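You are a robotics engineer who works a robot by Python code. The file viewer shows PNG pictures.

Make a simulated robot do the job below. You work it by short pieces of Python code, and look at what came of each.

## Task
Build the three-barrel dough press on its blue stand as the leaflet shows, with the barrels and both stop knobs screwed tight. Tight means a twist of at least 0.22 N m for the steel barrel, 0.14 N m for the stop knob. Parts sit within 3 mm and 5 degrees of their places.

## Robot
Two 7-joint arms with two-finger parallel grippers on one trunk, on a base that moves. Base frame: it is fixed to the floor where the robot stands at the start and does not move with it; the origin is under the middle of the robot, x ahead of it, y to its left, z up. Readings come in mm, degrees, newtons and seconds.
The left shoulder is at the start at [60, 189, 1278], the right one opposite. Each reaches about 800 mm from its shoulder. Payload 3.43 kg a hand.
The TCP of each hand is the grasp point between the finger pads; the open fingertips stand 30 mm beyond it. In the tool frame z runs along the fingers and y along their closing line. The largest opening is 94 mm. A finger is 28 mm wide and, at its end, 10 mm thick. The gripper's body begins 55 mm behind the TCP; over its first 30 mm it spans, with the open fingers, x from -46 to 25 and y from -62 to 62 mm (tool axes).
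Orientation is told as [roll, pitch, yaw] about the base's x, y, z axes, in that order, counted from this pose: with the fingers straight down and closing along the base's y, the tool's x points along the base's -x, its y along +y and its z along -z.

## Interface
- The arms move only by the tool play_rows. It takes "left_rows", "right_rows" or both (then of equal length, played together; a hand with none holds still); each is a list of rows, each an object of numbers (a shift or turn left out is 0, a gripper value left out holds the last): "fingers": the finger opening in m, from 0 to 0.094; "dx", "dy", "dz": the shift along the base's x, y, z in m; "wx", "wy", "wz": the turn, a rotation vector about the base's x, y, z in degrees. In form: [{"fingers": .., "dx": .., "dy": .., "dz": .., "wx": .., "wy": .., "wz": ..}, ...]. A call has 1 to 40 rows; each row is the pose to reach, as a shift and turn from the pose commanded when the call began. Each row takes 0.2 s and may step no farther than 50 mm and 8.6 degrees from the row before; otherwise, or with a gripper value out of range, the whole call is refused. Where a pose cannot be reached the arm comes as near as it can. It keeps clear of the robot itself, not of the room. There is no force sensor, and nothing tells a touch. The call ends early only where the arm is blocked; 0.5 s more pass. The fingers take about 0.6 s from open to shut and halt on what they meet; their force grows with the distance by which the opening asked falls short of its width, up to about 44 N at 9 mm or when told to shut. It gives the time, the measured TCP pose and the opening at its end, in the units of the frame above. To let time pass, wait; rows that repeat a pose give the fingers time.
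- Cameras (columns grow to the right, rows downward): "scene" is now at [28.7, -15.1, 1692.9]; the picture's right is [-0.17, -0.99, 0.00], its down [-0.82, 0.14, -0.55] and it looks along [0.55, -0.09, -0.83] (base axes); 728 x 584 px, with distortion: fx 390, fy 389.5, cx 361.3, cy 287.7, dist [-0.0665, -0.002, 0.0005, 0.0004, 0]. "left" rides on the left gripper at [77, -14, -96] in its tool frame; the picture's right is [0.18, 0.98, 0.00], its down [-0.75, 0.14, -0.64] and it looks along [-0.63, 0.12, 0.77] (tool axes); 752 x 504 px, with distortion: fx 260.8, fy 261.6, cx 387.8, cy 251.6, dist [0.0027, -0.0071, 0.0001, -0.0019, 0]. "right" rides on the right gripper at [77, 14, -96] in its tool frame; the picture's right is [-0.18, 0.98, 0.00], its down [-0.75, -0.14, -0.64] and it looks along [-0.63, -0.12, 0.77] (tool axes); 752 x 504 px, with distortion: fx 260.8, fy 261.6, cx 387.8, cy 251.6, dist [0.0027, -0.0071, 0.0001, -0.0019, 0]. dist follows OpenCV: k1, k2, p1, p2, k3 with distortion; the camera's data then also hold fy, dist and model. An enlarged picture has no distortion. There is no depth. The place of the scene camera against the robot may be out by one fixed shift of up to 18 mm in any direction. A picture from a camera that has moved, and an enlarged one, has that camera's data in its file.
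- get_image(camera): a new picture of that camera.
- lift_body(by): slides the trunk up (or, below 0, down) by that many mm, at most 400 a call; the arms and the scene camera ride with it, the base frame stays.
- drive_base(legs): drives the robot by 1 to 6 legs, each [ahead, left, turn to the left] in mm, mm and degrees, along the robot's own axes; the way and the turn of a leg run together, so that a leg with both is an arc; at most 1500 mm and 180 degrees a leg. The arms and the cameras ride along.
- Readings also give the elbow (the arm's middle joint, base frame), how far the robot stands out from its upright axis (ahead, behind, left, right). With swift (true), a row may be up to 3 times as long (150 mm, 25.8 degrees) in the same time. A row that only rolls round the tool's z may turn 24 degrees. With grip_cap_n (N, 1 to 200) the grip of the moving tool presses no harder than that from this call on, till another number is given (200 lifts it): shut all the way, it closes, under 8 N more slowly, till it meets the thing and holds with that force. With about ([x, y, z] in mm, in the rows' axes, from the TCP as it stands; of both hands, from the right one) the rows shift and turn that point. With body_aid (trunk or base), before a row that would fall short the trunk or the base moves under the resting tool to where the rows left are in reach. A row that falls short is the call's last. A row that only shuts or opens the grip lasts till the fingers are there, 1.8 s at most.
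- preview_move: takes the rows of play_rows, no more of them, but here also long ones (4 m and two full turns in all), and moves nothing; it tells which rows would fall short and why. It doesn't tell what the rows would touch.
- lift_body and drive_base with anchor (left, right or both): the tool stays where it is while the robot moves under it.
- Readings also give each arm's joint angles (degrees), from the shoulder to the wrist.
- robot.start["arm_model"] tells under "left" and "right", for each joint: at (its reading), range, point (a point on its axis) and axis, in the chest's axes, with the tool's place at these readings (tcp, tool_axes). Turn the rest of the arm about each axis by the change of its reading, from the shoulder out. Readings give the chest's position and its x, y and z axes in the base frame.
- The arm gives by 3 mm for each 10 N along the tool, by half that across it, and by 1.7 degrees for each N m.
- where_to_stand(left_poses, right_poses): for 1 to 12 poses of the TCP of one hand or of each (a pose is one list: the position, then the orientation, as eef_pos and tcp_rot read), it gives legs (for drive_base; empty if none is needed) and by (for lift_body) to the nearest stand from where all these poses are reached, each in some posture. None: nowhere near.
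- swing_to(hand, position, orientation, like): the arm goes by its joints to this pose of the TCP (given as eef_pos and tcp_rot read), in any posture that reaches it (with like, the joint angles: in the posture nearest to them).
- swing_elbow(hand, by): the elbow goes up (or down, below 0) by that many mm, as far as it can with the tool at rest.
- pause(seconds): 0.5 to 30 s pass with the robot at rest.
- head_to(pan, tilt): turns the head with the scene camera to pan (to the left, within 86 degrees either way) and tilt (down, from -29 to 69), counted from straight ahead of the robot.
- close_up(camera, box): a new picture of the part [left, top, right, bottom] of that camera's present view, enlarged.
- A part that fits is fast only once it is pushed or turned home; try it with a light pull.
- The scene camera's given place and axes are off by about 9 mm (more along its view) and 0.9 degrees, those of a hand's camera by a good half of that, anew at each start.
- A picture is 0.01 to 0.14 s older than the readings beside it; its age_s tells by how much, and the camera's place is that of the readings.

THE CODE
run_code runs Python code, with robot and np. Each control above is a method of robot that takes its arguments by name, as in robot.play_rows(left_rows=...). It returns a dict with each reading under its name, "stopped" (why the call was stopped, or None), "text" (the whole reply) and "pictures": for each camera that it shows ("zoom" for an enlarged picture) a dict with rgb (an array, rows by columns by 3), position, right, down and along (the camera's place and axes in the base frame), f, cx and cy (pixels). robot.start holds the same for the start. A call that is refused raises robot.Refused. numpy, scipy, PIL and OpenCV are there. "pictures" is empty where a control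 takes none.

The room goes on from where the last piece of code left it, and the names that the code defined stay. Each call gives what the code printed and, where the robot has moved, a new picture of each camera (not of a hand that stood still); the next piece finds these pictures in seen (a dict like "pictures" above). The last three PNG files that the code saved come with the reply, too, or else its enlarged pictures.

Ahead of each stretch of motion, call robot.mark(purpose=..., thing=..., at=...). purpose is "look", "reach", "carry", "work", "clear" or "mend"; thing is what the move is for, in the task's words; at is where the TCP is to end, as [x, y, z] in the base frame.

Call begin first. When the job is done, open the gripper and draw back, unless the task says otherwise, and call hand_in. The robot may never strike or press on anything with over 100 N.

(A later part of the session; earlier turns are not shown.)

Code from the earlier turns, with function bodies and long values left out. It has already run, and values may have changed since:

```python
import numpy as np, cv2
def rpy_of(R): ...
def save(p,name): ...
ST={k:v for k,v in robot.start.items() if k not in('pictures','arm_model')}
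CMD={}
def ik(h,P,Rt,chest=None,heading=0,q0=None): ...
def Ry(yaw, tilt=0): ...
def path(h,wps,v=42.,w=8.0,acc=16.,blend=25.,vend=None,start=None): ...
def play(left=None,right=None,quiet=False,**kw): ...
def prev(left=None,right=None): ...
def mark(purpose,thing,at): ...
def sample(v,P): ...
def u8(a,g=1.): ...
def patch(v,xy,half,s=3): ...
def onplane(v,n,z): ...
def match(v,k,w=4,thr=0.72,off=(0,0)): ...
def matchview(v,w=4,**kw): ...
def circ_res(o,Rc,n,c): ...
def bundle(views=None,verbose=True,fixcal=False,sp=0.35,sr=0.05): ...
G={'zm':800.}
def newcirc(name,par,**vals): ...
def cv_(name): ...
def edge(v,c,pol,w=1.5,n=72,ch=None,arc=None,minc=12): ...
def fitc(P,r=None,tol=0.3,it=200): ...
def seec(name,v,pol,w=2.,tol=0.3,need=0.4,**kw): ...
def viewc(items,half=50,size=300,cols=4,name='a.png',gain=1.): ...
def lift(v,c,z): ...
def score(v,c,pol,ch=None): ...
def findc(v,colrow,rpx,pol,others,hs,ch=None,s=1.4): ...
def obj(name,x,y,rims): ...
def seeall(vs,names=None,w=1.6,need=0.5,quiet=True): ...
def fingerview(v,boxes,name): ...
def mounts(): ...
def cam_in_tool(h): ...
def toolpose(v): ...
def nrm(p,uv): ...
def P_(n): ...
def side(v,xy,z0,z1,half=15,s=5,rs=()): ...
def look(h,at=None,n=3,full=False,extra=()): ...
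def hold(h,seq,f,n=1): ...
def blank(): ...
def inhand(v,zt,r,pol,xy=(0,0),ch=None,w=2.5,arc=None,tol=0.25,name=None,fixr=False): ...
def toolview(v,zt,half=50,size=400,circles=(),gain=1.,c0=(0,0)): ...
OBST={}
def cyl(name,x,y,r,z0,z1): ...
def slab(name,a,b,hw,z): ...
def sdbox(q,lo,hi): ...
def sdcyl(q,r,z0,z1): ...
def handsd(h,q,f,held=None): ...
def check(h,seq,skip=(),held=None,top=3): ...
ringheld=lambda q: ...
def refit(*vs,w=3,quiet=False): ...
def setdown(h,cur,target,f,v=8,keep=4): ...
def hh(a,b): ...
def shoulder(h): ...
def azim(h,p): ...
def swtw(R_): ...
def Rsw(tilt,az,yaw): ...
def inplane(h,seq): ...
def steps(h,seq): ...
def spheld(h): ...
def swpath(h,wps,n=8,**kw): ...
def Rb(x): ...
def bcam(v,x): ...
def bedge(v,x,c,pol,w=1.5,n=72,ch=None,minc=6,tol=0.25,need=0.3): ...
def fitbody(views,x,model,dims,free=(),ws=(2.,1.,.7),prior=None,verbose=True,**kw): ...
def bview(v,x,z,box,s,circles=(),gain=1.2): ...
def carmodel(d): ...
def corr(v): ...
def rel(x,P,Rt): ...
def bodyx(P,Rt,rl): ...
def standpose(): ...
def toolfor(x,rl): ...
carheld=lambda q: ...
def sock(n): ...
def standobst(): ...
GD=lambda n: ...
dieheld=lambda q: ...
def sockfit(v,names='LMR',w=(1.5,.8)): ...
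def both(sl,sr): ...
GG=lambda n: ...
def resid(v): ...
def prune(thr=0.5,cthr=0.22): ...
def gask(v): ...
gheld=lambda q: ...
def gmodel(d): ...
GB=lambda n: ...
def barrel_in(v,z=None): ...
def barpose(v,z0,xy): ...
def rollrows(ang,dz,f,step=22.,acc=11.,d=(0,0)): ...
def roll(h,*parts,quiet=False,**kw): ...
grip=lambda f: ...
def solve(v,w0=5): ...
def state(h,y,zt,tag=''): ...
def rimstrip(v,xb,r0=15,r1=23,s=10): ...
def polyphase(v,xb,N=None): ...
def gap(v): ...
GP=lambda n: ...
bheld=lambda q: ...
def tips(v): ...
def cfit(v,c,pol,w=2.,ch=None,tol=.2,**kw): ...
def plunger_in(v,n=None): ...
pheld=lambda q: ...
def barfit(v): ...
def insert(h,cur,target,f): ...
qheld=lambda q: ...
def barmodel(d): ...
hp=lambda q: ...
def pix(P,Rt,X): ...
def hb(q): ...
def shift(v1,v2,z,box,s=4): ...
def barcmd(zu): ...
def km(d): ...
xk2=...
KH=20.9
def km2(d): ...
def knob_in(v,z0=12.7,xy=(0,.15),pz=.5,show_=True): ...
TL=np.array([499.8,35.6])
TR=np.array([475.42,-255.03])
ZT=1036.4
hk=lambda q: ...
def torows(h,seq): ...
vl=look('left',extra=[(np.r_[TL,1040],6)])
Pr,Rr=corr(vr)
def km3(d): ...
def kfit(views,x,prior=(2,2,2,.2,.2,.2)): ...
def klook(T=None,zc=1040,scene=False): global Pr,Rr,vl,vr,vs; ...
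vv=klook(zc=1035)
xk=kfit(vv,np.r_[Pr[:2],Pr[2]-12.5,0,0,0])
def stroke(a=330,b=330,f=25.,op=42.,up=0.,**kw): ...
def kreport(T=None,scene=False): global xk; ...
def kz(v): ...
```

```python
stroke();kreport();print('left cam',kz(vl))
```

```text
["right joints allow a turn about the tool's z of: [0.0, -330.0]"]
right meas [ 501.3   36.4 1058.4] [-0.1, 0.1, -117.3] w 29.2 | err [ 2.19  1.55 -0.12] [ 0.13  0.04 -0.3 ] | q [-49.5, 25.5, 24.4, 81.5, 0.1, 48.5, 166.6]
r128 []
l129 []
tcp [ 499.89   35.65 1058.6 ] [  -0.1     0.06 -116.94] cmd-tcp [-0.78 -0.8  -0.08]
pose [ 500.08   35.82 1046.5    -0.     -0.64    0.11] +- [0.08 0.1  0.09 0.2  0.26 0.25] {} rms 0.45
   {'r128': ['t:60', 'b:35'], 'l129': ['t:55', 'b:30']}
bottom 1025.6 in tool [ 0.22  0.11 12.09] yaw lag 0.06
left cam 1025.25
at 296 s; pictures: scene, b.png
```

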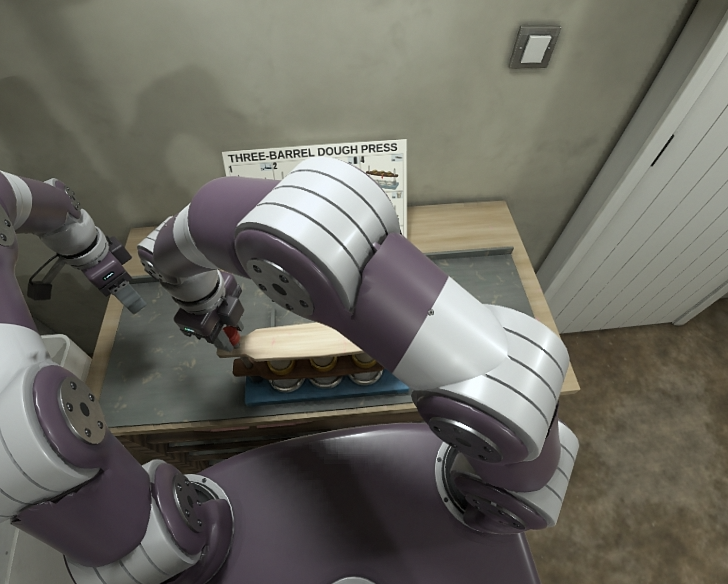

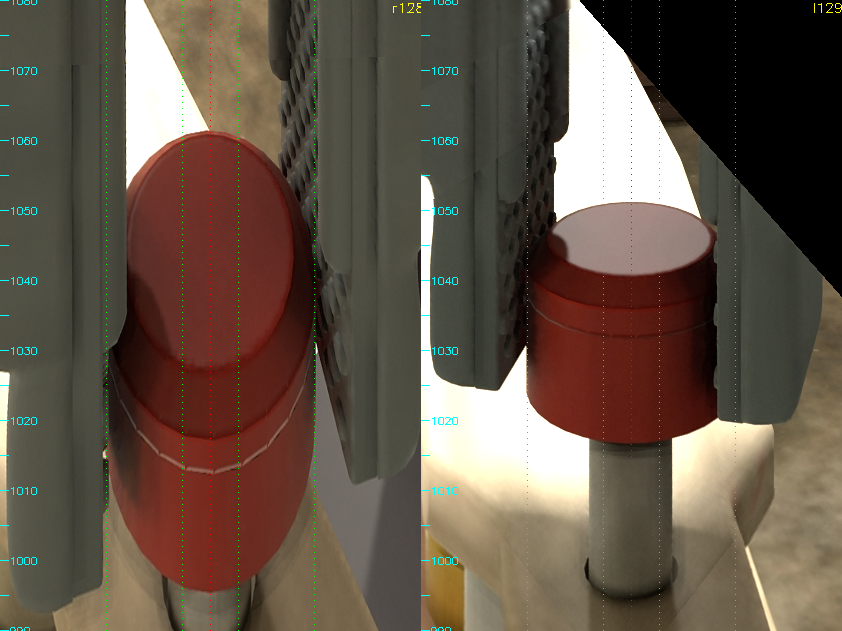

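```python
stroke(b=270);kreport();print('left cam',kz(vl))
```

```text
["right joints allow a turn about the tool's z of: [60.0, -270.0]"]
right meas [ 499.5   36.6 1057.4] [-0.1, -0.1, -56.6] w 29.7 | err [ 0.39  1.75 -0.18] [-0.14  0.03  0.4 ] | q [-49.6, 25.6, 24.5, 81.3, 0.0, 48.6, 106.1]
r130 []
l131 []
tcp [ 499.7    36.48 1058.01] [ -0.19  -0.11 -55.56] cmd-tcp [-0.59 -1.63 -0.43]
pose [ 500.06   36.07 1046.09   -0.      0.05    0.2 ] +- [0.08 0.1  0.09 0.2  0.19 0.32] {} rms 0.44
   {'r130': ['t:60', 'b:39'], 'l131': ['t:30', 'b:20']}
bottom 1025.19 in tool [-0.52  0.1  11.93] yaw lag 1.44
left cam 1024.95
at 304 s; pictures: scene, right, b.png
```

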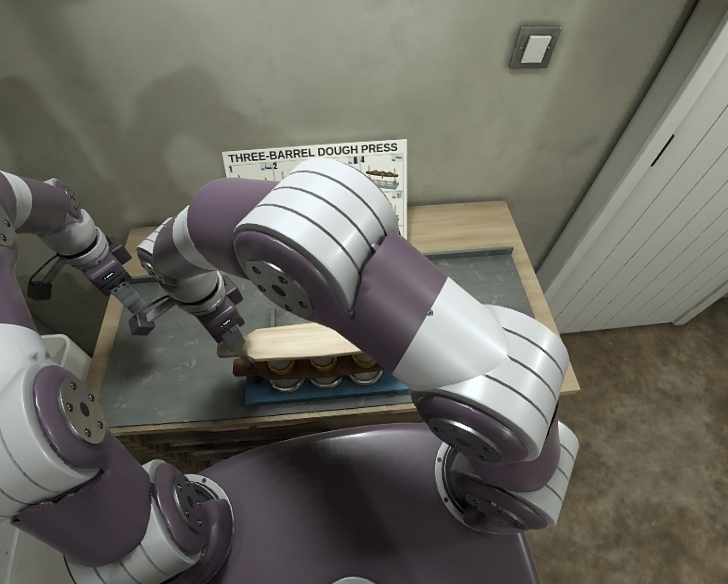

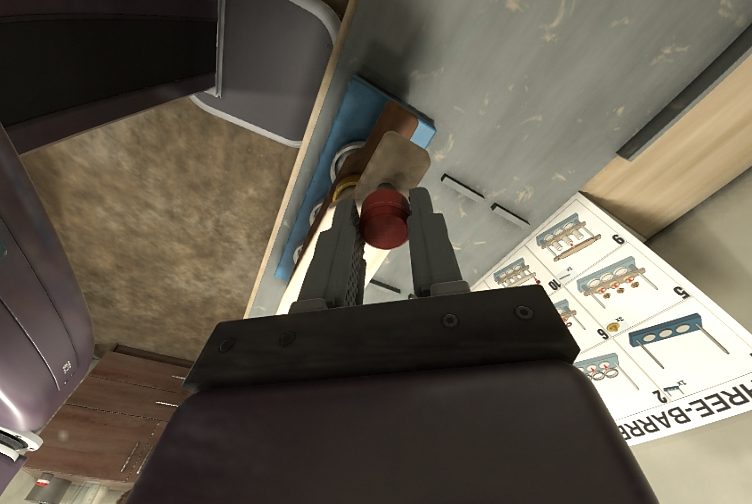

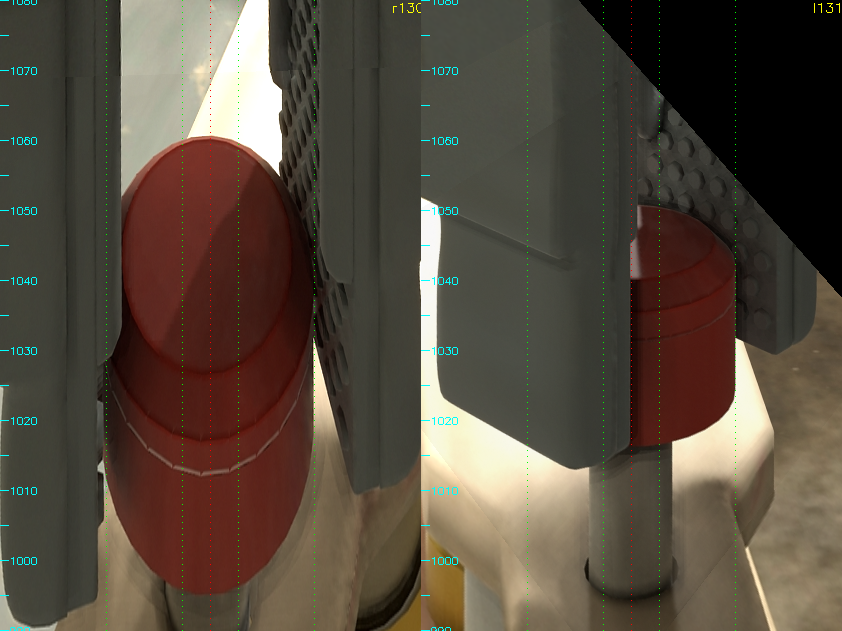

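```python
y0=rpy_of(Rr)[2];y0r=ST['right_tcp_rot'][2]
mark('clear','stop knob',CMD['right'][0])
roll('right',grip(46.))
kreport();print('left cam',kz(vl));print('spring-back',y0-rpy_of(Rr)[2],y0r-ST['right_tcp_rot'][2],'->',(y0-rpy_of(Rr)[2])/1.7,'N m')
vs=look('scene',extra=[(np.r_[TR,1036],6)]);solve(vs);tips(vs)
```

```text
["right joints allow a turn about the tool's z of: [60.0, -270.0]"]
right meas [ 499.    35.8 1057.2] [-0.2, 0.1, -57.3] w 46.1 | err [-0.11  0.95 -0.38] [-0.02  0.22 -0.3 ] | q [-49.6, 25.5, 24.5, 81.5, 0.0, 48.6, 106.6]
r132 []
l133 []
drop s105 0;tcp [ 499.4    35.51 1057.85] [ -0.27  -0.02 -57.28] cmd-tcp [-0.29 -0.66 -0.27]
pose [ 500.03   36.05 1046.03   -0.     -0.26    0.17] +- [0.09 0.13 0.12 0.2  0.31 0.31] {} rms 0.43
   {'r132': ['t:57', 'b:38'], 'l133': ['t:28', 'b:21']}
bottom 1025.13 in tool [ 0.11  0.87 11.82] yaw lag -0.28
left cam 1024.78
spring-back 1.7240870539045403 0.6999999999999957 -> 1.0141688552379649 N m
s134 []
s134 tL (array([-0.2, -0.4]), np.float64(2.88), 34)
s134 tR None
at 304 s; pictures: scene, right, b.png
```

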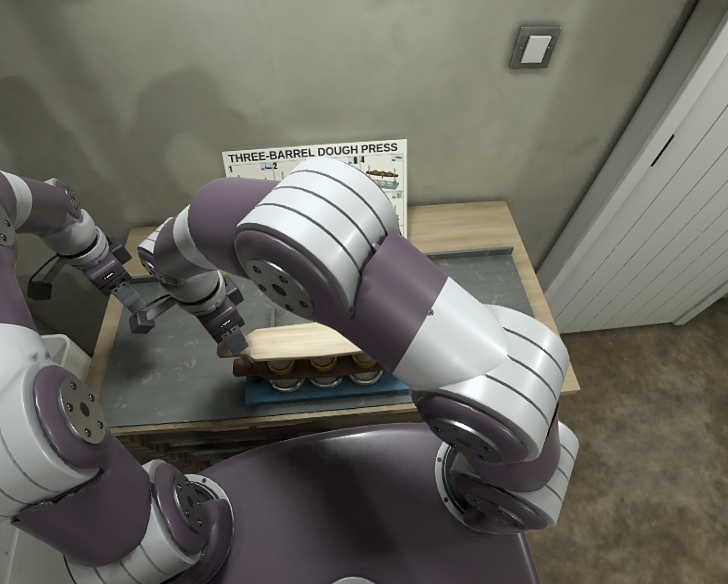

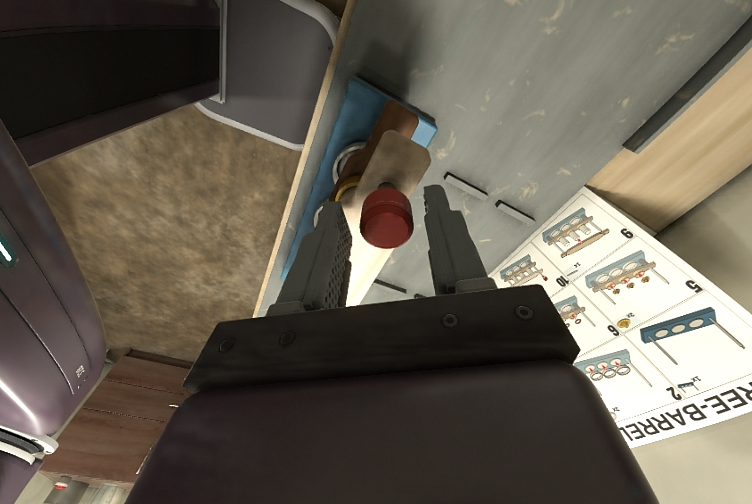

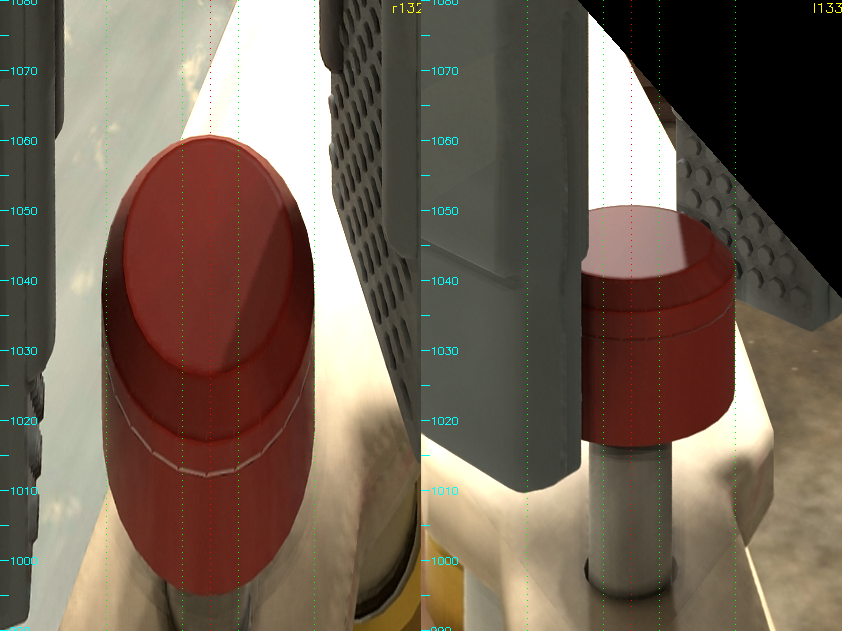

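```python
cyl('kL',*TL,15,1025,1046)
GK2=np.r_[xk2[:2]+[-.4,0],G['zm']+34.3]
o=np.array([-1.1,-1.0,.9]);p=CMD['right'][0];Rk=Ry(-3)
sr=path('right',[(p+[0,0,36],),(np.r_[530,-200,1092],Ry(-30)),(np.r_[515,-385,1070],Rk,44.),(np.r_[492,-388,925],),(GK2+o+[0,-3,40],),(GK2+o+[0,0,26],)],v=44,acc=14,vend=7,blend=24)
check('right',sr,top=7);print(steps('right',sr));hh([CMD['left']],sr)
q=None
for p_,R_,f in sr: q,e,e2=ik('right',p_,R_,q0=q);print(round(q[5],1),end=' ')
print(q)
print([np.round(s[0]-o) for s in sr])
r=prev(right=sr)
check('right',[(GK2+o,Rk,44.)] and sr+[(GK2+o,Rk,44.)],top=7);blank()
```

```text
right 20 rows; clear: [((7.3, 'tip', 1), 'kL'), ((11.8, 'tip', 19), 'k2'), ((14.8, 'body', 17), 'bar2'), ((17.0, 'tip', 0), 'postL'), ((22.6, 'tip', 19), 'railk'), ((25.7, 'body', 19), 'car'), ((28.5, 'tip', 8), 'postR')]
(np.float64(43.3), np.float64(6.3))
hands gap 80.1
49.6 51.9 51.6 48.7 46.5 44.8 43.6 42.4 40.7 39.2 38.2 36.9 30.5 22.7 16.2 11.3 8.0 5.8 4.5 4.1 [ 13.33  25.49  51.33  99.12   1.26   4.07 -11.73]
[array([ 500.,   36., 1064.]), array([ 501.,   33., 1082.]), array([ 504.,    8., 1092.]), array([ 509.,  -35., 1092.]), array([ 515.,  -78., 1092.]), array([ 521., -121., 1092.]), array([ 526., -164., 1091.]), array([ 530., -207., 1090.]), array([ 527., -250., 1085.]), array([ 524., -292., 1080.]), array([ 520., -335., 1075.]), array([ 516., -375., 1067.]), array([ 510., -385., 1032.]), array([ 503., -386.,  990.]), array([ 498., -386.,  952.]), array([ 494., -383.,  922.]), array([ 492., -374.,  900.]), array([ 492., -367.,  884.]), array([ 491., -364.,  874.]), array([ 491., -363.,  870.])]
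20 rows: every row is in reach
right 21 rows; clear: [((3.3, 'tip', 20), 'railk'), ((6.9, 'tip', 20), 'k2'), ((7.3, 'tip', 1), 'kL'), ((10.3, 'body', 20), 'car'), ((14.8, 'body', 17), 'bar2'), ((17.0, 'tip', 0), 'postL'), ((28.5, 'tip', 8), 'postR')]
at 304 s; pictures: scene, z.png
```

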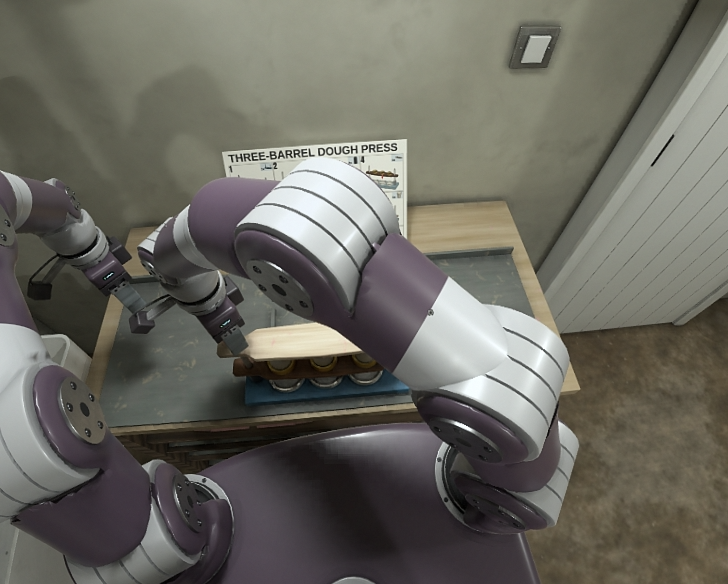

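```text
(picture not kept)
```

```python
sr=path('right',[(p+[0,0,42],),(np.r_[535,-200,1090],Ry(-30)),(np.r_[525,-385,1050],Rk,44.),(np.r_[494,-388,925],),(GK2+o+[0,-3,40],),(GK2+o+[0,0,26],)],v=44,acc=14,vend=7,blend=24)
check('right',sr,top=5);r=prev(right=sr);assert 'every row' in r['text']
mark('reach','stop knob',GK2)
play(right=sr)
vr=look('right',extra=[(xk2[:3],6)]);solve(vr);Pr,Rr=corr(vr);print(matchview(vr,w=2.5)[0])
xk,_=fitbody([vr],xk2,km3,{},ws=(1.5,.7),prior=[3,3,.05,.01,.01,.01],minc=2,need=.16)
q=Rr.T@(xk[:3]-Pr);print(q)
save(toolview(vr,q[2],40,480,circles=[(q[0],q[1],11.6)],gain=1.5),'a.png')
```

```text
right 20 rows; clear: [((7.8, 'tip', 0), 'kL'), ((11.8, 'tip', 19), 'k2'), ((14.8, 'body', 17), 'bar2'), ((17.0, 'tip', 0), 'postL'), ((22.6, 'tip', 19), 'railk')]
20 rows: every row is in reach
   ["right joints allow a turn about the tool's z of: [340.0, -320.0]"]
right meas [ 490.6 -363.6  869.8] [-0.2, 0.1, -3.0] w 44.2 | err [ 0.29  0.06 -0.9 ] [-0.19  0.11  0.  ] | q [13.0, 27.2, 48.8, 101.0, -3.4, 3.0, -6.8]
r135 []
r135 tcp [ 491.04 -363.29  870.31] [-0.14  0.22 -3.05] off [-0.73 -0.36  0.39] rot off [ 0.13 -0.23  0.05]
7
pose [ 491.84 -362.73  830.22   -0.     -0.      0.  ] +- [0.07 0.07 0.07 0.01 0.01 0.01] {} rms 0.55
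   {'r135': ['t:72', 'b:37']}
[-0.92  0.7  40.08]
at 309 s; pictures: scene, right, a.png
```

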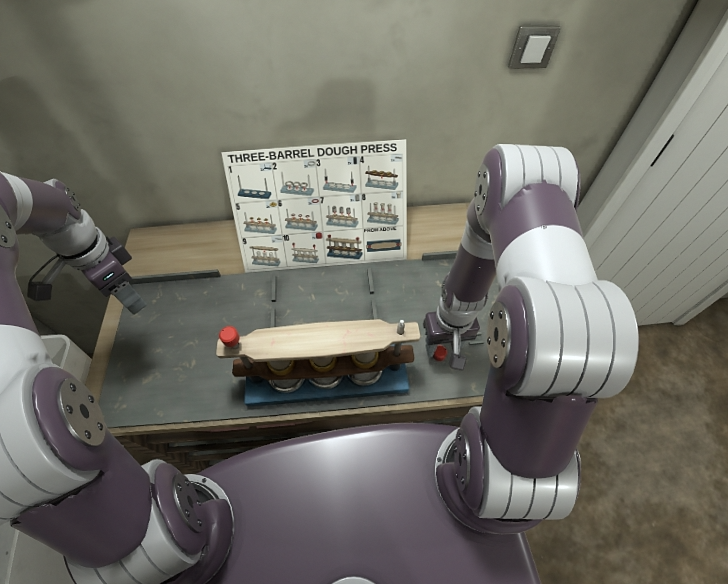

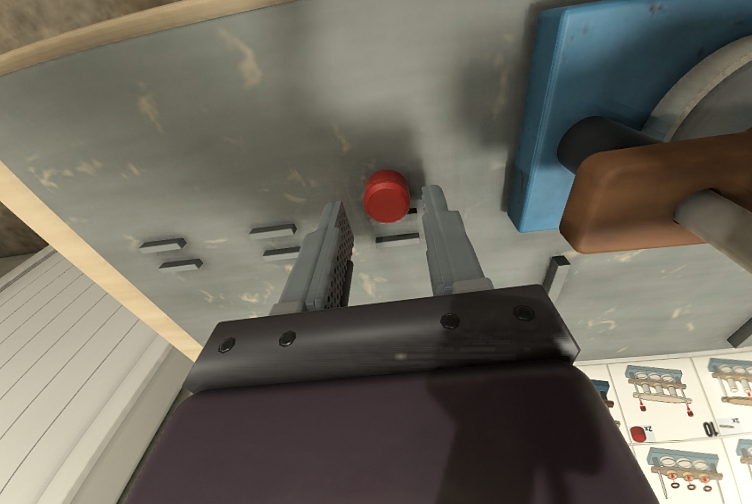

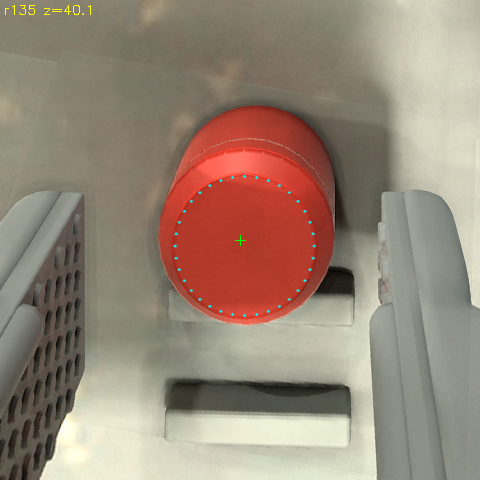

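```python
vs=look('scene',extra=[(np.r_[TR,1036],6),(np.r_[TL,1036],6)]);solve(vs);tips(vs);print(P_('tR'))
d=Rr@q-Rr@[-.3,.15,13.4];print(d)
sr=hold('right',path('right',[(CMD['right'][0]+d,None,42.)],v=12,acc=8,vend=4),25.)
r=prev(right=sr);assert 'every row' in r['text']
mark('reach','stop knob',GK2)
play(right=sr)
vr=look('right',extra=[(xk2[:3],6)]);solve(vr);Pr,Rr=corr(vr)
xk,_=fitbody([vr],xk2,km3,{},ws=(1.5,.7),prior=[3,3,.05,.01,.01,.01],minc=2,need=.16)
KQ=Rr.T@(xk[:3]-Pr);print(KQ)
save(toolview(vr,KQ[2],40,480,circles=[(KQ[0],KQ[1],11.6)],gain=1.5),'a.png')
```

```text
s136 []
drop s136 1;drop s136 2;drop s136 8;drop s136 13;s136 tL None
s136 tR (array([-0.4 , -0.27]), np.float64(3.0), 120)
[ 475.41 -254.88]
[  0.54   0.45 -26.69]
6 rows: every row is in reach
   ["right joints allow a turn about the tool's z of: [340.0, -320.0]"]
right meas [ 491.9 -362.2  844.3] [-0.3, 0.3, -2.9] w 28.8 | err [1.05 1.   0.28] [-0.28  0.32  0.1 ] | q [12.7, 27.5, 57.4, 91.8, -3.5, 3.5, -6.4]
r137 []
drop s136 0;r137 tcp [ 491.74 -361.99  843.66] [-0.1   0.35 -3.01] off [-0.89 -1.21  0.35] rot off [ 0.08 -0.36  0.01]
pose [ 491.85 -361.91  830.25   -0.     -0.      0.  ] +- [0.14 0.09 0.18 0.01 0.01 0.01] {} rms 0.66
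   {'r137': ['t:61', 'b:30']}
[-0.18  0.11 13.41]
at 311 s; pictures: scene, right, a.png
```

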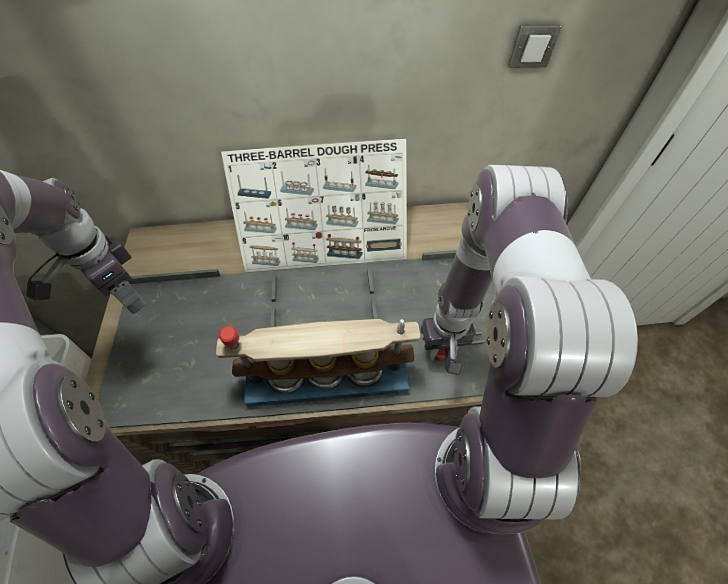

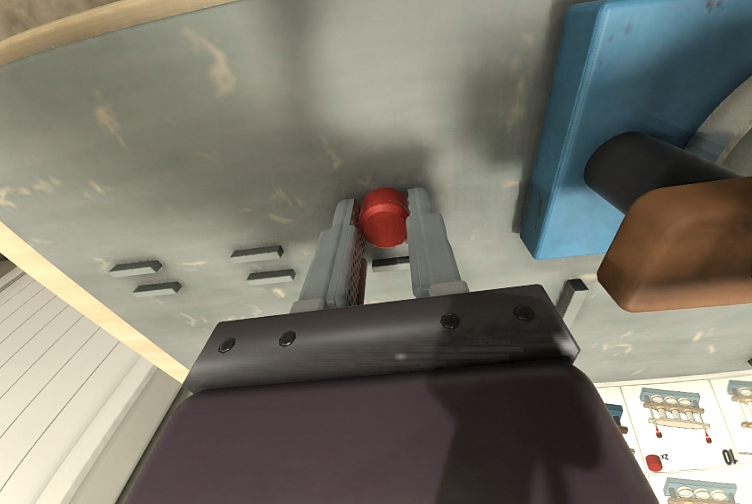

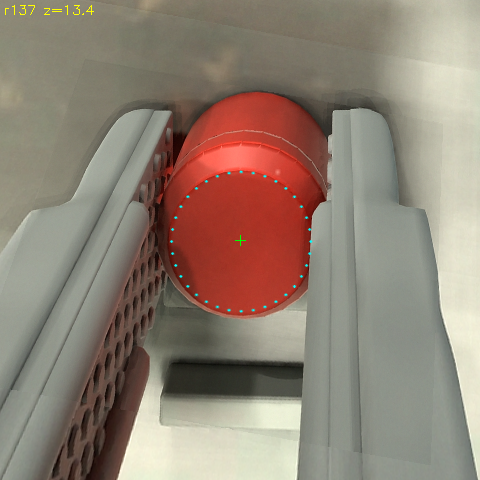

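```python
OBST.pop('k2',None);TR=np.array([475.05,-255.12])
o=np.array([-1.1,-1.0,.6]);p=CMD['right'][0]
HV=np.r_[TR,ZT+5+KQ[2]+KH]
sr=path('right',[(p+[-1,-2,22],),(np.r_[490,-392,905],),(np.r_[486,-385,1070],Ry(52)),(np.r_[478,-300,1092],Ry(84)),(HV+o+[0,0,12],Ry(95)),(HV+o,)],v=42,w=8.3,acc=14,vend=8,blend=20)
hk=lambda q:sdcyl(q,15,KQ[2],KQ[2]+KH)
check('right',sr,held=hk,top=6);print(steps('right',sr));print([np.round(s[0]-o) for s in sr])
r=prev(right=sr);assert 'every row' in r['text'];blank()
```

```text
right 18 rows; clear: [((0.4, 'held', 0), 'railk'), ((5.1, 'held', 17), 'postR'), ((10.2, 'body', 0), 'car'), ((23.6, 'body', 2), 'bar2'), ((34.8, 'body', 0), 'SR'), ((50.8, 'finger', 0), 'stand')]
(np.float64(33.1), np.float64(8.2))
[array([ 492., -363.,  851.]), array([ 491., -369.,  871.]), array([ 491., -386.,  899.]), array([ 491., -390.,  926.]), array([ 490., -389.,  950.]), array([ 489., -388.,  975.]), array([ 489., -387.,  999.]), array([ 488., -386., 1024.]), array([ 488., -385., 1048.]), array([ 487., -380., 1069.]), array([ 485., -359., 1076.]), array([ 483., -338., 1081.]), array([ 481., -316., 1087.]), array([ 479., -296., 1090.]), array([ 477., -275., 1089.]), array([ 476., -261., 1086.]), array([ 475., -255., 1080.]), array([ 475., -255., 1076.])]
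18 rows: every row is in reach
at 311 s; pictures: scene, z.png
```

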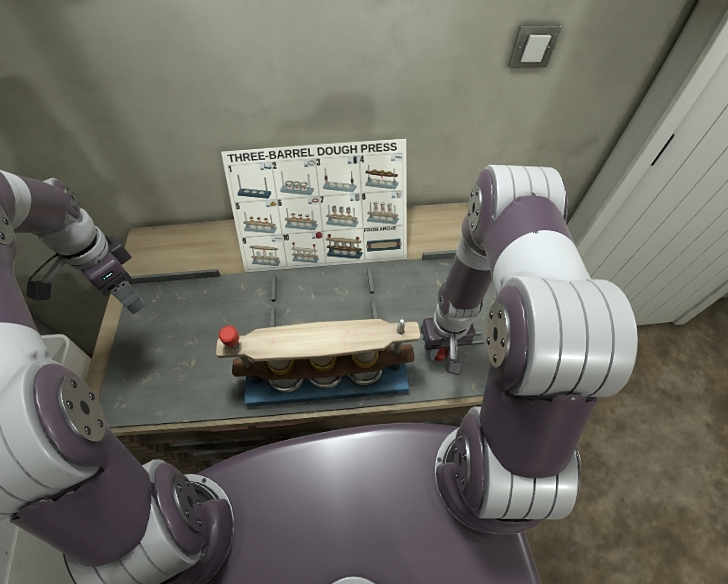

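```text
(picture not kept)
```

```python
mark('carry','stop knob',HV)
play(right=sr)
vv=klook(TR,zc=1045,scene=True);print(matchview(vr,w=2.5)[0])
xk=kfit(vv,np.r_[Pr[:2],Pr[2]-KQ[2],0,0,0],prior=(2,2,.15,.1,.1,.1));print('bottom',xk[2]-KH,'in tool',Rr.T@(xk[:3]-Pr),'off post',xk[:2]-TR)
save(np.hstack([side(v,TR,980,1080,30,7,rs=(6,14.85)) for v in vv]),'b.png')
```

```text
["right joints allow a turn about the tool's z of: [250.0, -80.0]"]
right meas [ 476.  -255.3 1076.7] [0.2, 0.3, 94.8] w 28.8 | err [2.05 0.82 0.39] [-0.32  0.17 -0.2 ] | q [-9.7, -7.8, 34.3, 118.5, -0.5, 35.0, -84.8]
r138 []
s139 []
drop s139 4;drop s139 11;drop s139 17;drop s139 31;drop s139 33;drop s139 36;tcp [ 475.52 -254.93 1075.14] [ 0.05  0.25 94.8 ] cmd-tcp [-1.57 -1.19  1.17]
8
pose [ 475.39 -254.94 1062.      0.     -0.01    0.05] +- [0.07 0.07 0.13 0.1  0.1  0.17] {} rms 0.47
   {'r138': ['t:60', 'b:36'], 's139': ['t:21', 'b:22']}
bottom 1041.1043417620308 in tool [-0.06  0.12 13.14] off post [0.34 0.18]
at 315 s; pictures: scene, right, b.png
```

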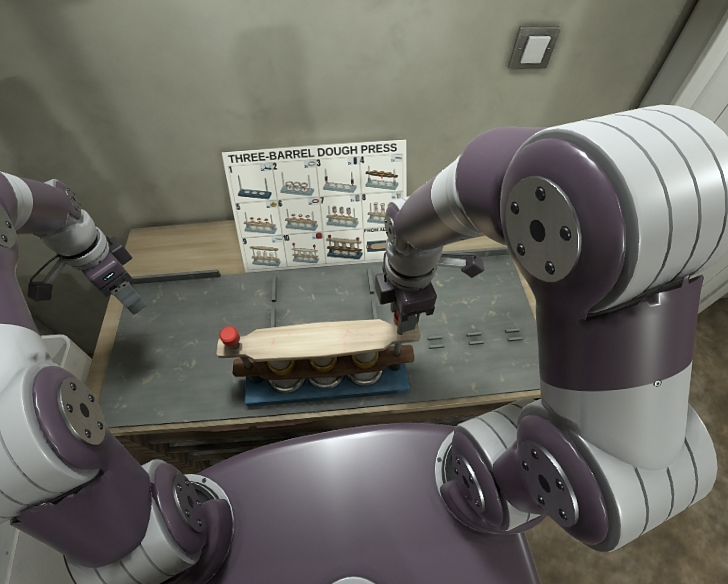

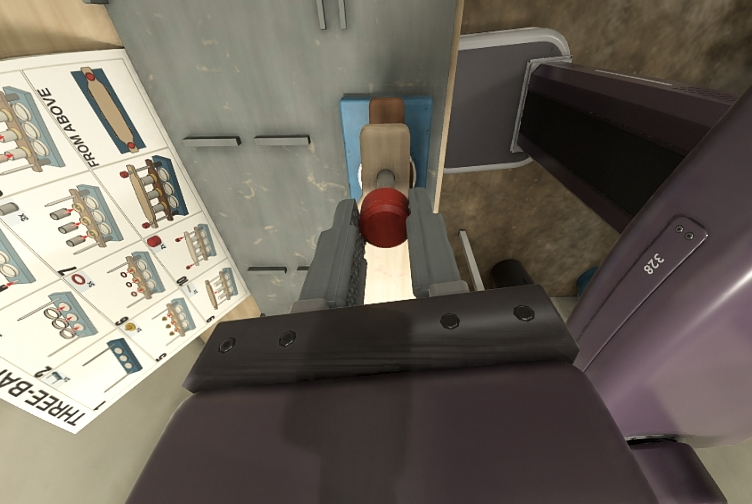

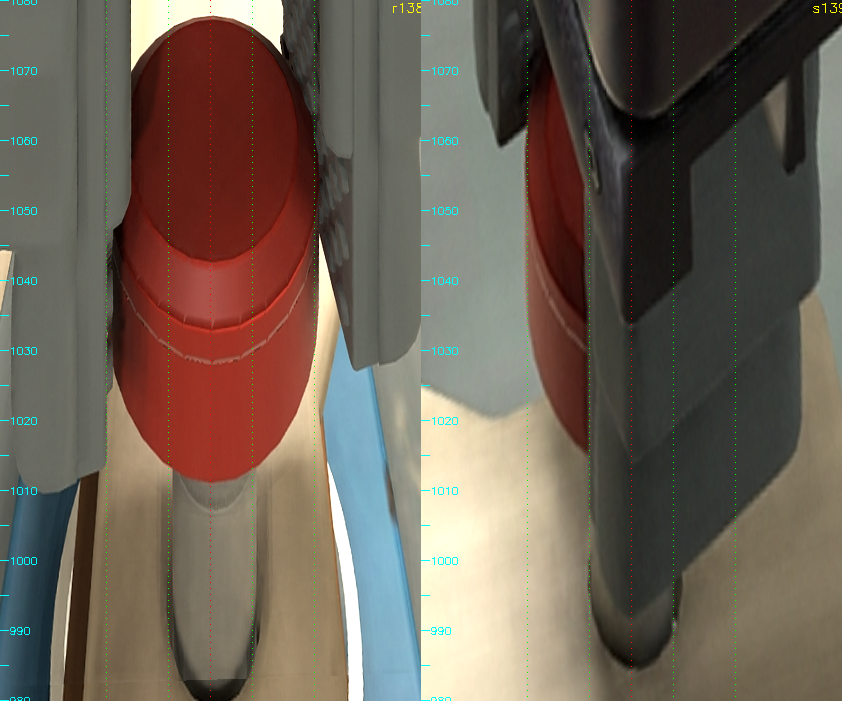

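```python
tg=CMD['right'][0]+[-.1,-.1,1028.3-(xk[2]-KH)]
mark('carry','stop knob',tg)
play(right=path('right',[(tg,)],v=3.5,acc=4,vend=2))
vv=klook(TR,zc=1035);xk=kfit(vv,np.r_[Pr[:2],Pr[2]-13.2,0,0,0],prior=(2,2,.15,.1,.1,.1));print('bottom',xk[2]-KH,'in tool',Rr.T@(xk[:3]-Pr),'off post',xk[:2]-TR)
save(np.hstack([side(v,TR,980,1080,30,7,rs=(6,14.85)) for v in vv]),'b.png')
```

```text
["right joints allow a turn about the tool's z of: [250.0, -80.0]"]
right meas [ 475.7 -255.3 1063.9] [-0.1, 0.3, 94.7] w 28.8 | err [1.85 0.92 0.39] [-0.29 -0.13 -0.3 ] | q [-9.8, -4.9, 33.6, 119.8, -0.7, 31.3, -84.4]
r140 []
drop s139 32;drop s139 35;drop s139 39;tcp [ 475.7  -255.29 1063.18] [-0.01  0.38 94.69] cmd-tcp [-1.85 -0.93  0.33]
pose [ 475.59 -255.62 1050.45    0.     -0.02    0.05] +- [0.08 0.23 0.4  0.1  0.12 0.18] {} rms 0.52
   {'r140': ['t:61', 'b:36']}
bottom 1029.5544567599923 in tool [ 0.24  0.14 12.72] off post [ 0.54 -0.5 ]
at 316 s; pictures: scene, right, b.png
```

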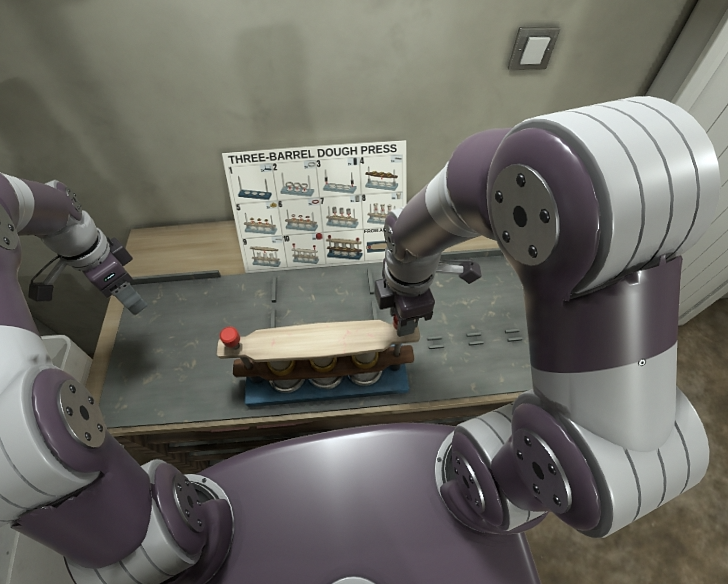

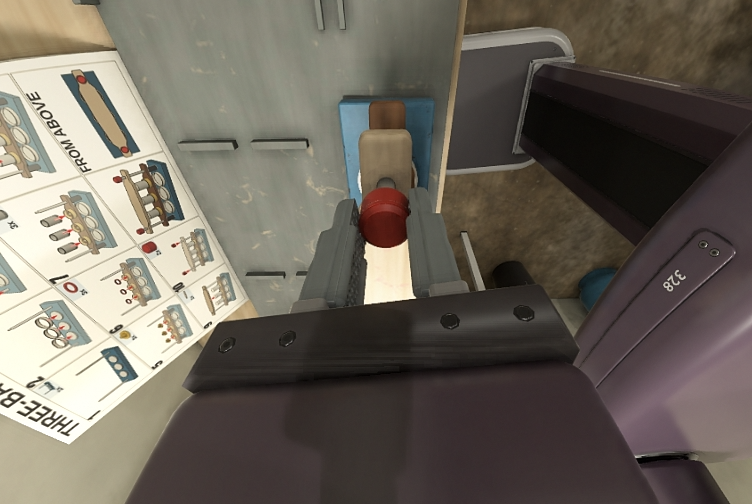

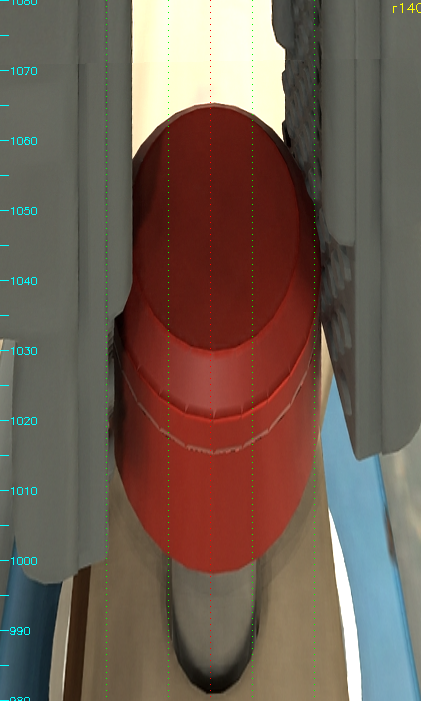

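```python
def kR(pr=13.):
    """right knob: height from the hand camera with its axis held at the post"""
    global xk
    vv=klook(TR,zc=1035)
    xk=kfit(vv,np.r_[TR+[.3,-.1],Pr[2]-pr,0,0,0],prior=(.15,.15,3,.1,.1,.1))
    print('bottom',round(xk[2]-KH,2),'in tool',Rr.T@(xk[:3]-Pr),'yaw lag',round((rpy_of(Rr)[2]-rpy_of(CMD['right'][1])[2]+180)%360-180,2))
    save(np.hstack([side(v,TR,980,1080,30,7,rs=(6,14.85)) for v in vv]),'b.png')
mark('work','stop knob',CMD['right'][0]-[0,0,1.6])
roll('right',rollrows(40,-.8,25.,acc=11)[:0]+[(a,np.array([0,0,-1.25*a/360-min(.7,a/30)]),f) for a,d,f in rollrows(250,0,25.)])
kR()
```

```text
["right joints allow a turn about the tool's z of: [0.0, -330.0]"]
right meas [ 476.  -254.7 1062.6] [-0.2, 0.0, -155.2] w 28.8 | err [2.15 1.52 0.66] [ 0.18  0.08 -0.2 ] | q [-9.3, -4.2, 32.9, 120.3, 0.3, 30.9, 164.2]
r141 []
tcp [ 475.76 -255.57 1062.62] [  -0.18    0.01 -155.09] cmd-tcp [-1.91 -0.65 -0.67]
pose [ 475.89 -255.69 1049.79    0.     -0.15   -0.  ] +- [0.22 0.1  0.37 0.1  0.34 0.1 ] {} rms 0.61
   {'r141': ['t:64', 'b:33']}
bottom 1028.89 in tool [ 0.07  0.21 12.83] yaw lag -0.09
at 319 s; pictures: scene, right, b.png
```

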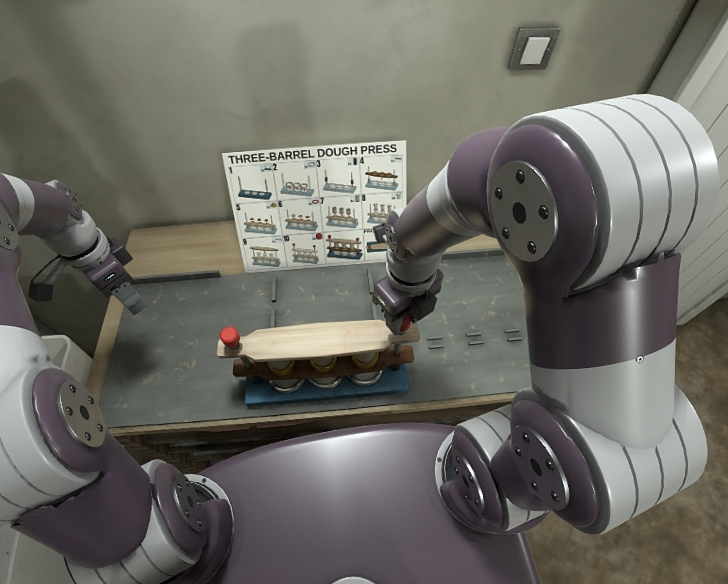

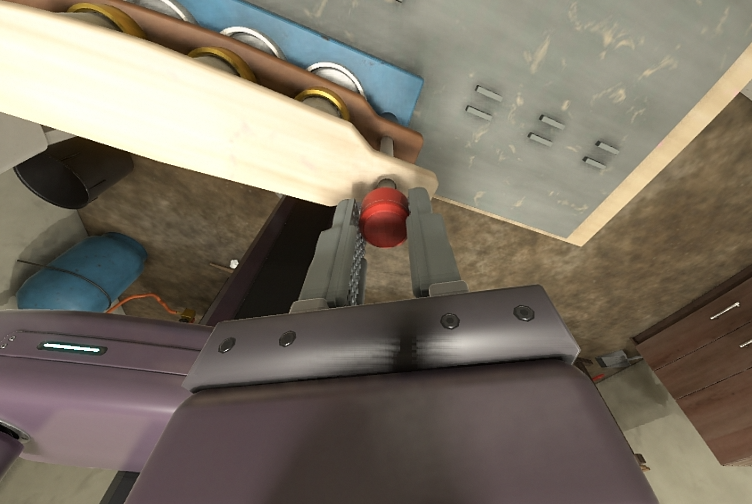

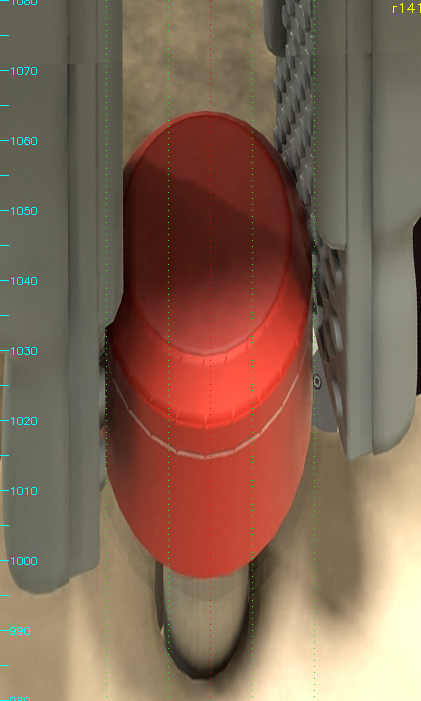

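```python
stroke(up=.6);kR(11.8)
```

```text
["right joints allow a turn about the tool's z of: [0.0, -330.0]"]
right meas [ 474.4 -255.8 1061.3] [0.0, -0.4, -155.2] w 28.8 | err [ 0.55  0.42 -0.1 ] [-0.17  0.36 -0.2 ] | q [-9.5, -3.2, 31.8, 120.9, -0.1, 30.6, 164.6]
r142 []
tcp [ 475.1  -255.45 1060.75] [   0.07   -0.26 -154.64] cmd-tcp [-1.25 -0.77  0.64]
pose [ 475.94 -255.31 1048.05    0.     -0.08   -0.01] +- [0.23 0.1  0.39 0.1  0.26 0.1 ] {} rms 0.56
   {'r142': ['t:62', 'b:30']}
bottom 1027.15 in tool [ 0.87  0.21 12.69] yaw lag 0.36
at 328 s; pictures: scene, b.png
```

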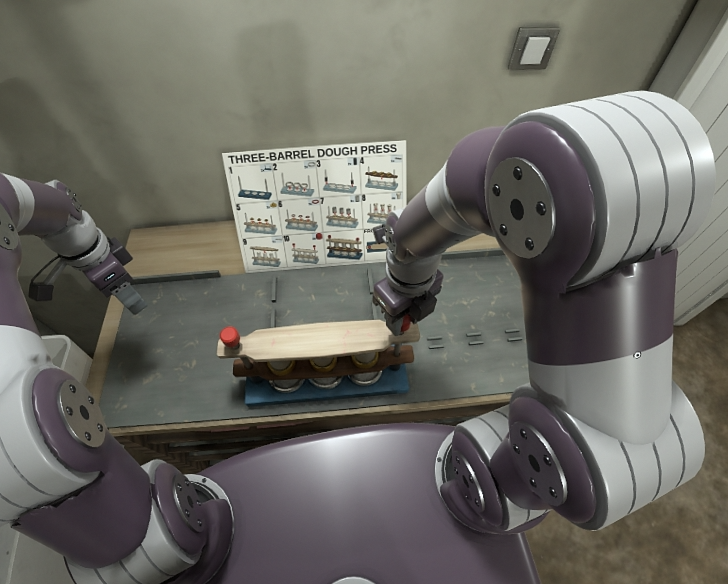

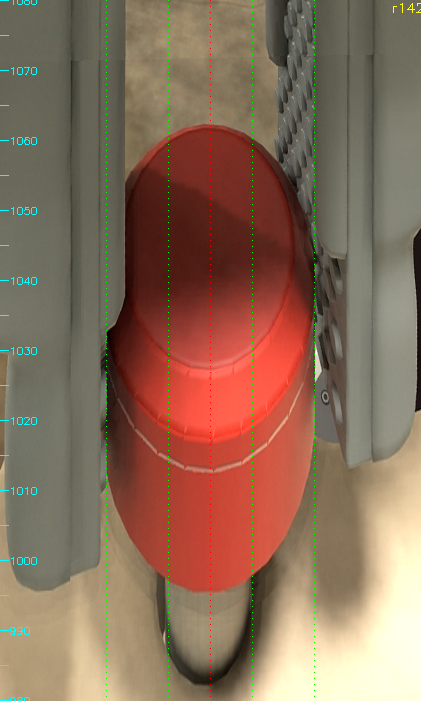

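```python
stroke();kR(12)
stroke();kR(12)
```

```text
["right joints allow a turn about the tool's z of: [0.0, -330.0]"]
right meas [ 474.3 -255.7 1059.9] [0.2, -0.1, -155.0] w 28.9 | err [ 0.45  0.52 -0.35] [-0.22  0.01  0.  ] | q [-9.7, -2.6, 31.1, 121.6, -0.5, 29.9, 164.9]
r143 []
tcp [ 475.48 -254.9  1059.91] [   0.2    -0.22 -154.86] cmd-tcp [-1.63 -1.32  0.34]
pose [ 475.74 -255.07 1047.32    0.     -0.03   -0.01] +- [0.25 0.11 0.41 0.1  0.13 0.11] {} rms 0.57
   {'r143': ['t:62', 'b:30']}
bottom 1026.42 in tool [ 0.21  0.22 12.59] yaw lag 0.14
   ["right joints allow a turn about the tool's z of: [0.0, -330.0]"]
right meas [ 475.3 -255.1 1058.1] [0.3, 0.1, -155.3] w 28.8 | err [ 1.45  1.12 -1.  ] [-0.23 -0.22 -0.3 ] | q [-9.7, -2.3, 30.8, 122.2, -0.6, 29.1, 165.5]
r144 []
tcp [ 474.87 -255.45 1058.13] [   0.33    0.12 -154.89] cmd-tcp [-1.02 -0.77  0.97]
pose [ 475.57 -255.43 1046.      0.     -0.02   -0.01] +- [0.24 0.11 0.4  0.1  0.12 0.1 ] {} rms 0.53
   {'r144': ['t:63', 'b:29']}
bottom 1025.1 in tool [ 0.62  0.21 12.14] yaw lag 0.11
at 344 s; pictures: scene, b.png
```

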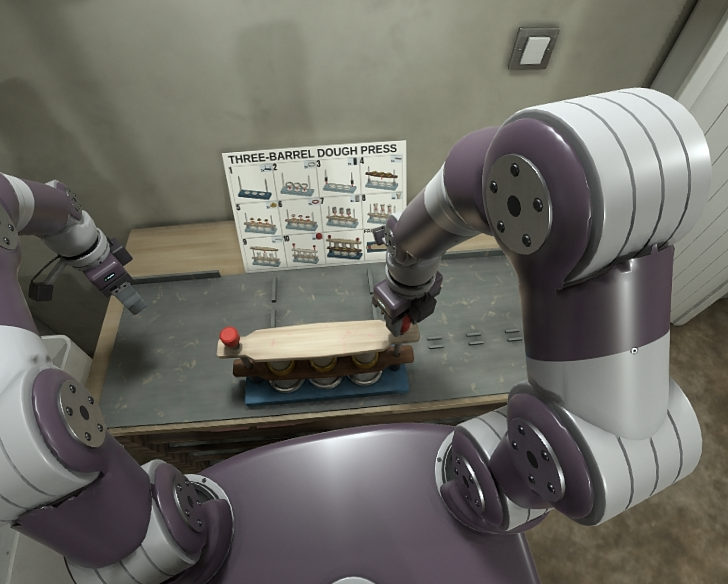

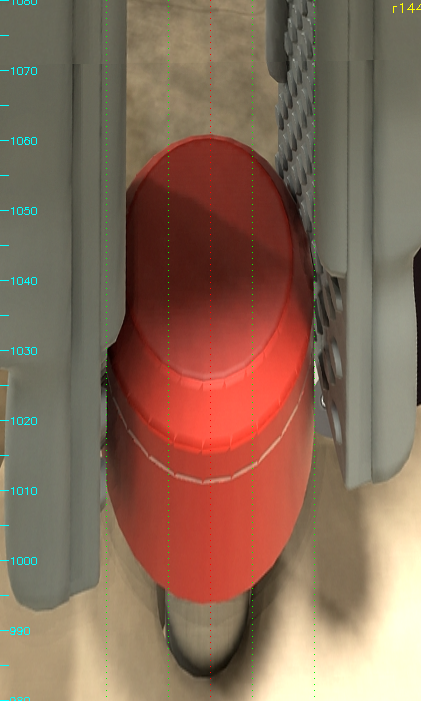

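```python
stroke(a=270,b=215);kR(12)
```

```text
["right joints allow a turn about the tool's z of: [60.0, -280.0]"]
right meas [ 475.3 -254.8 1057. ] [0.0, 0.0, -99.6] w 29.3 | err [ 1.45  1.42 -1.36] [0.  0.  0.4] | q [-9.7, -2.4, 30.2, 122.2, -0.1, 29.9, 109.2]
r145 []
tcp [ 475.44 -254.4  1057.68] [  0.09  -0.03 -99.69] cmd-tcp [-1.59 -1.82  0.68]
pose [ 475.55 -255.19 1045.73   -0.      0.04   -0.02] +- [0.08 0.13 0.23 0.1  0.14 0.11] {} rms 0.41
   {'r145': ['t:57', 'b:35']}
bottom 1024.83 in tool [-0.75  0.22 11.95] yaw lag 0.31
at 351 s; pictures: scene, right, b.png
```

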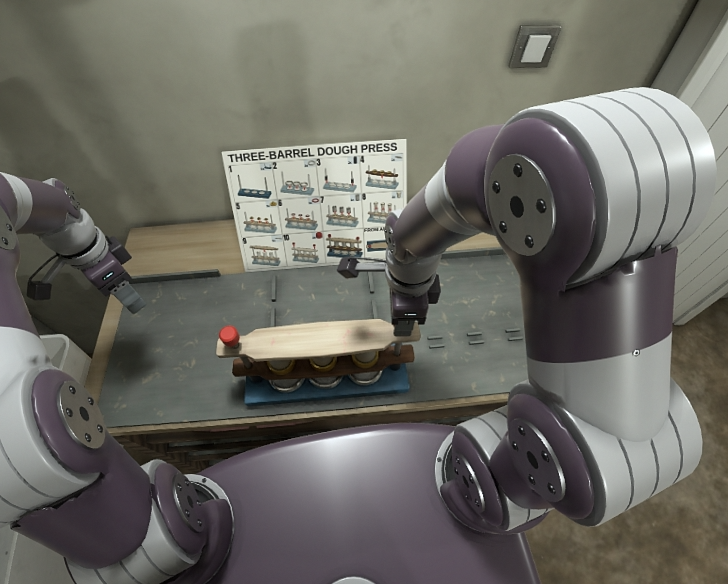

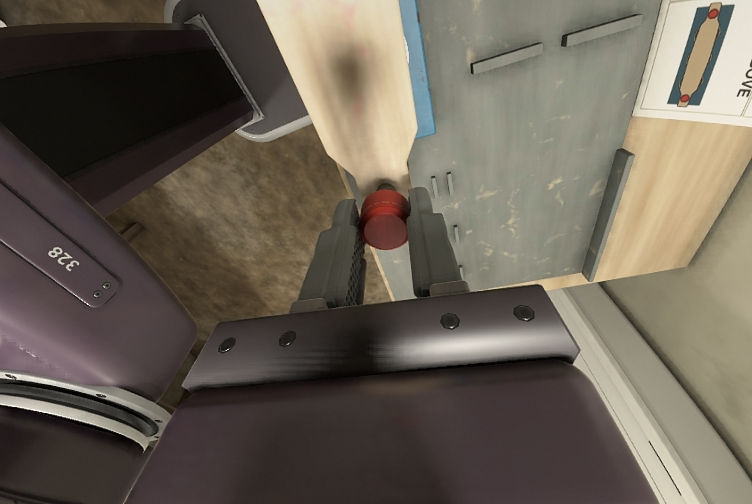

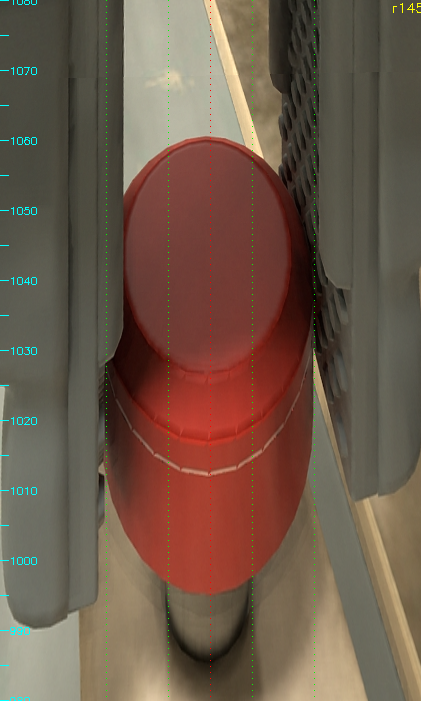

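```python
def band(v,x,z0=-10,z1=-1,a0=40,a1=130):
    A,Z=np.meshgrid(np.radians(np.arange(a0,a1,.125)),np.arange(z1,z0,-.05))
    return sample(v,np.stack([x[0]+14.75*np.cos(A),x[1]+14.75*np.sin(A),x[2]+Z],-1))
b0=band(vr,xk);v0=vr
mark('work','stop knob',CMD['right'][0])
roll('right',rollrows(5,0,25.,step=2,acc=2));kR(12)
b1=band(vr,xk)
save(np.vstack([u8(b0,2),u8(b1,2)]),'a.png')
```

```text
["right joints allow a turn about the tool's z of: [50.0, -280.0]"]
right meas [ 475.3 -255.2 1057.1] [0.0, -0.2, -104.6] w 29.0 | err [ 1.45  1.02 -1.26] [-0.19  0.05  0.4 ] | q [-9.6, -2.4, 30.2, 122.1, -0.1, 30.0, 114.2]
r146 []
tcp [ 475.85 -254.01 1057.46] [   0.06   -0.2  -104.64] cmd-tcp [-2.   -2.21  0.9 ]
pose [ 475.9  -254.67 1045.24   -0.      0.04   -0.  ] +- [0.12 0.21 0.37 0.1  0.15 0.1 ] {} rms 0.61
   {'r146': ['t:59', 'b:35']}
bottom 1024.34 in tool [-0.58  0.21 12.22] yaw lag 0.36
at 352 s; pictures: scene, right, b.png, a.png
```

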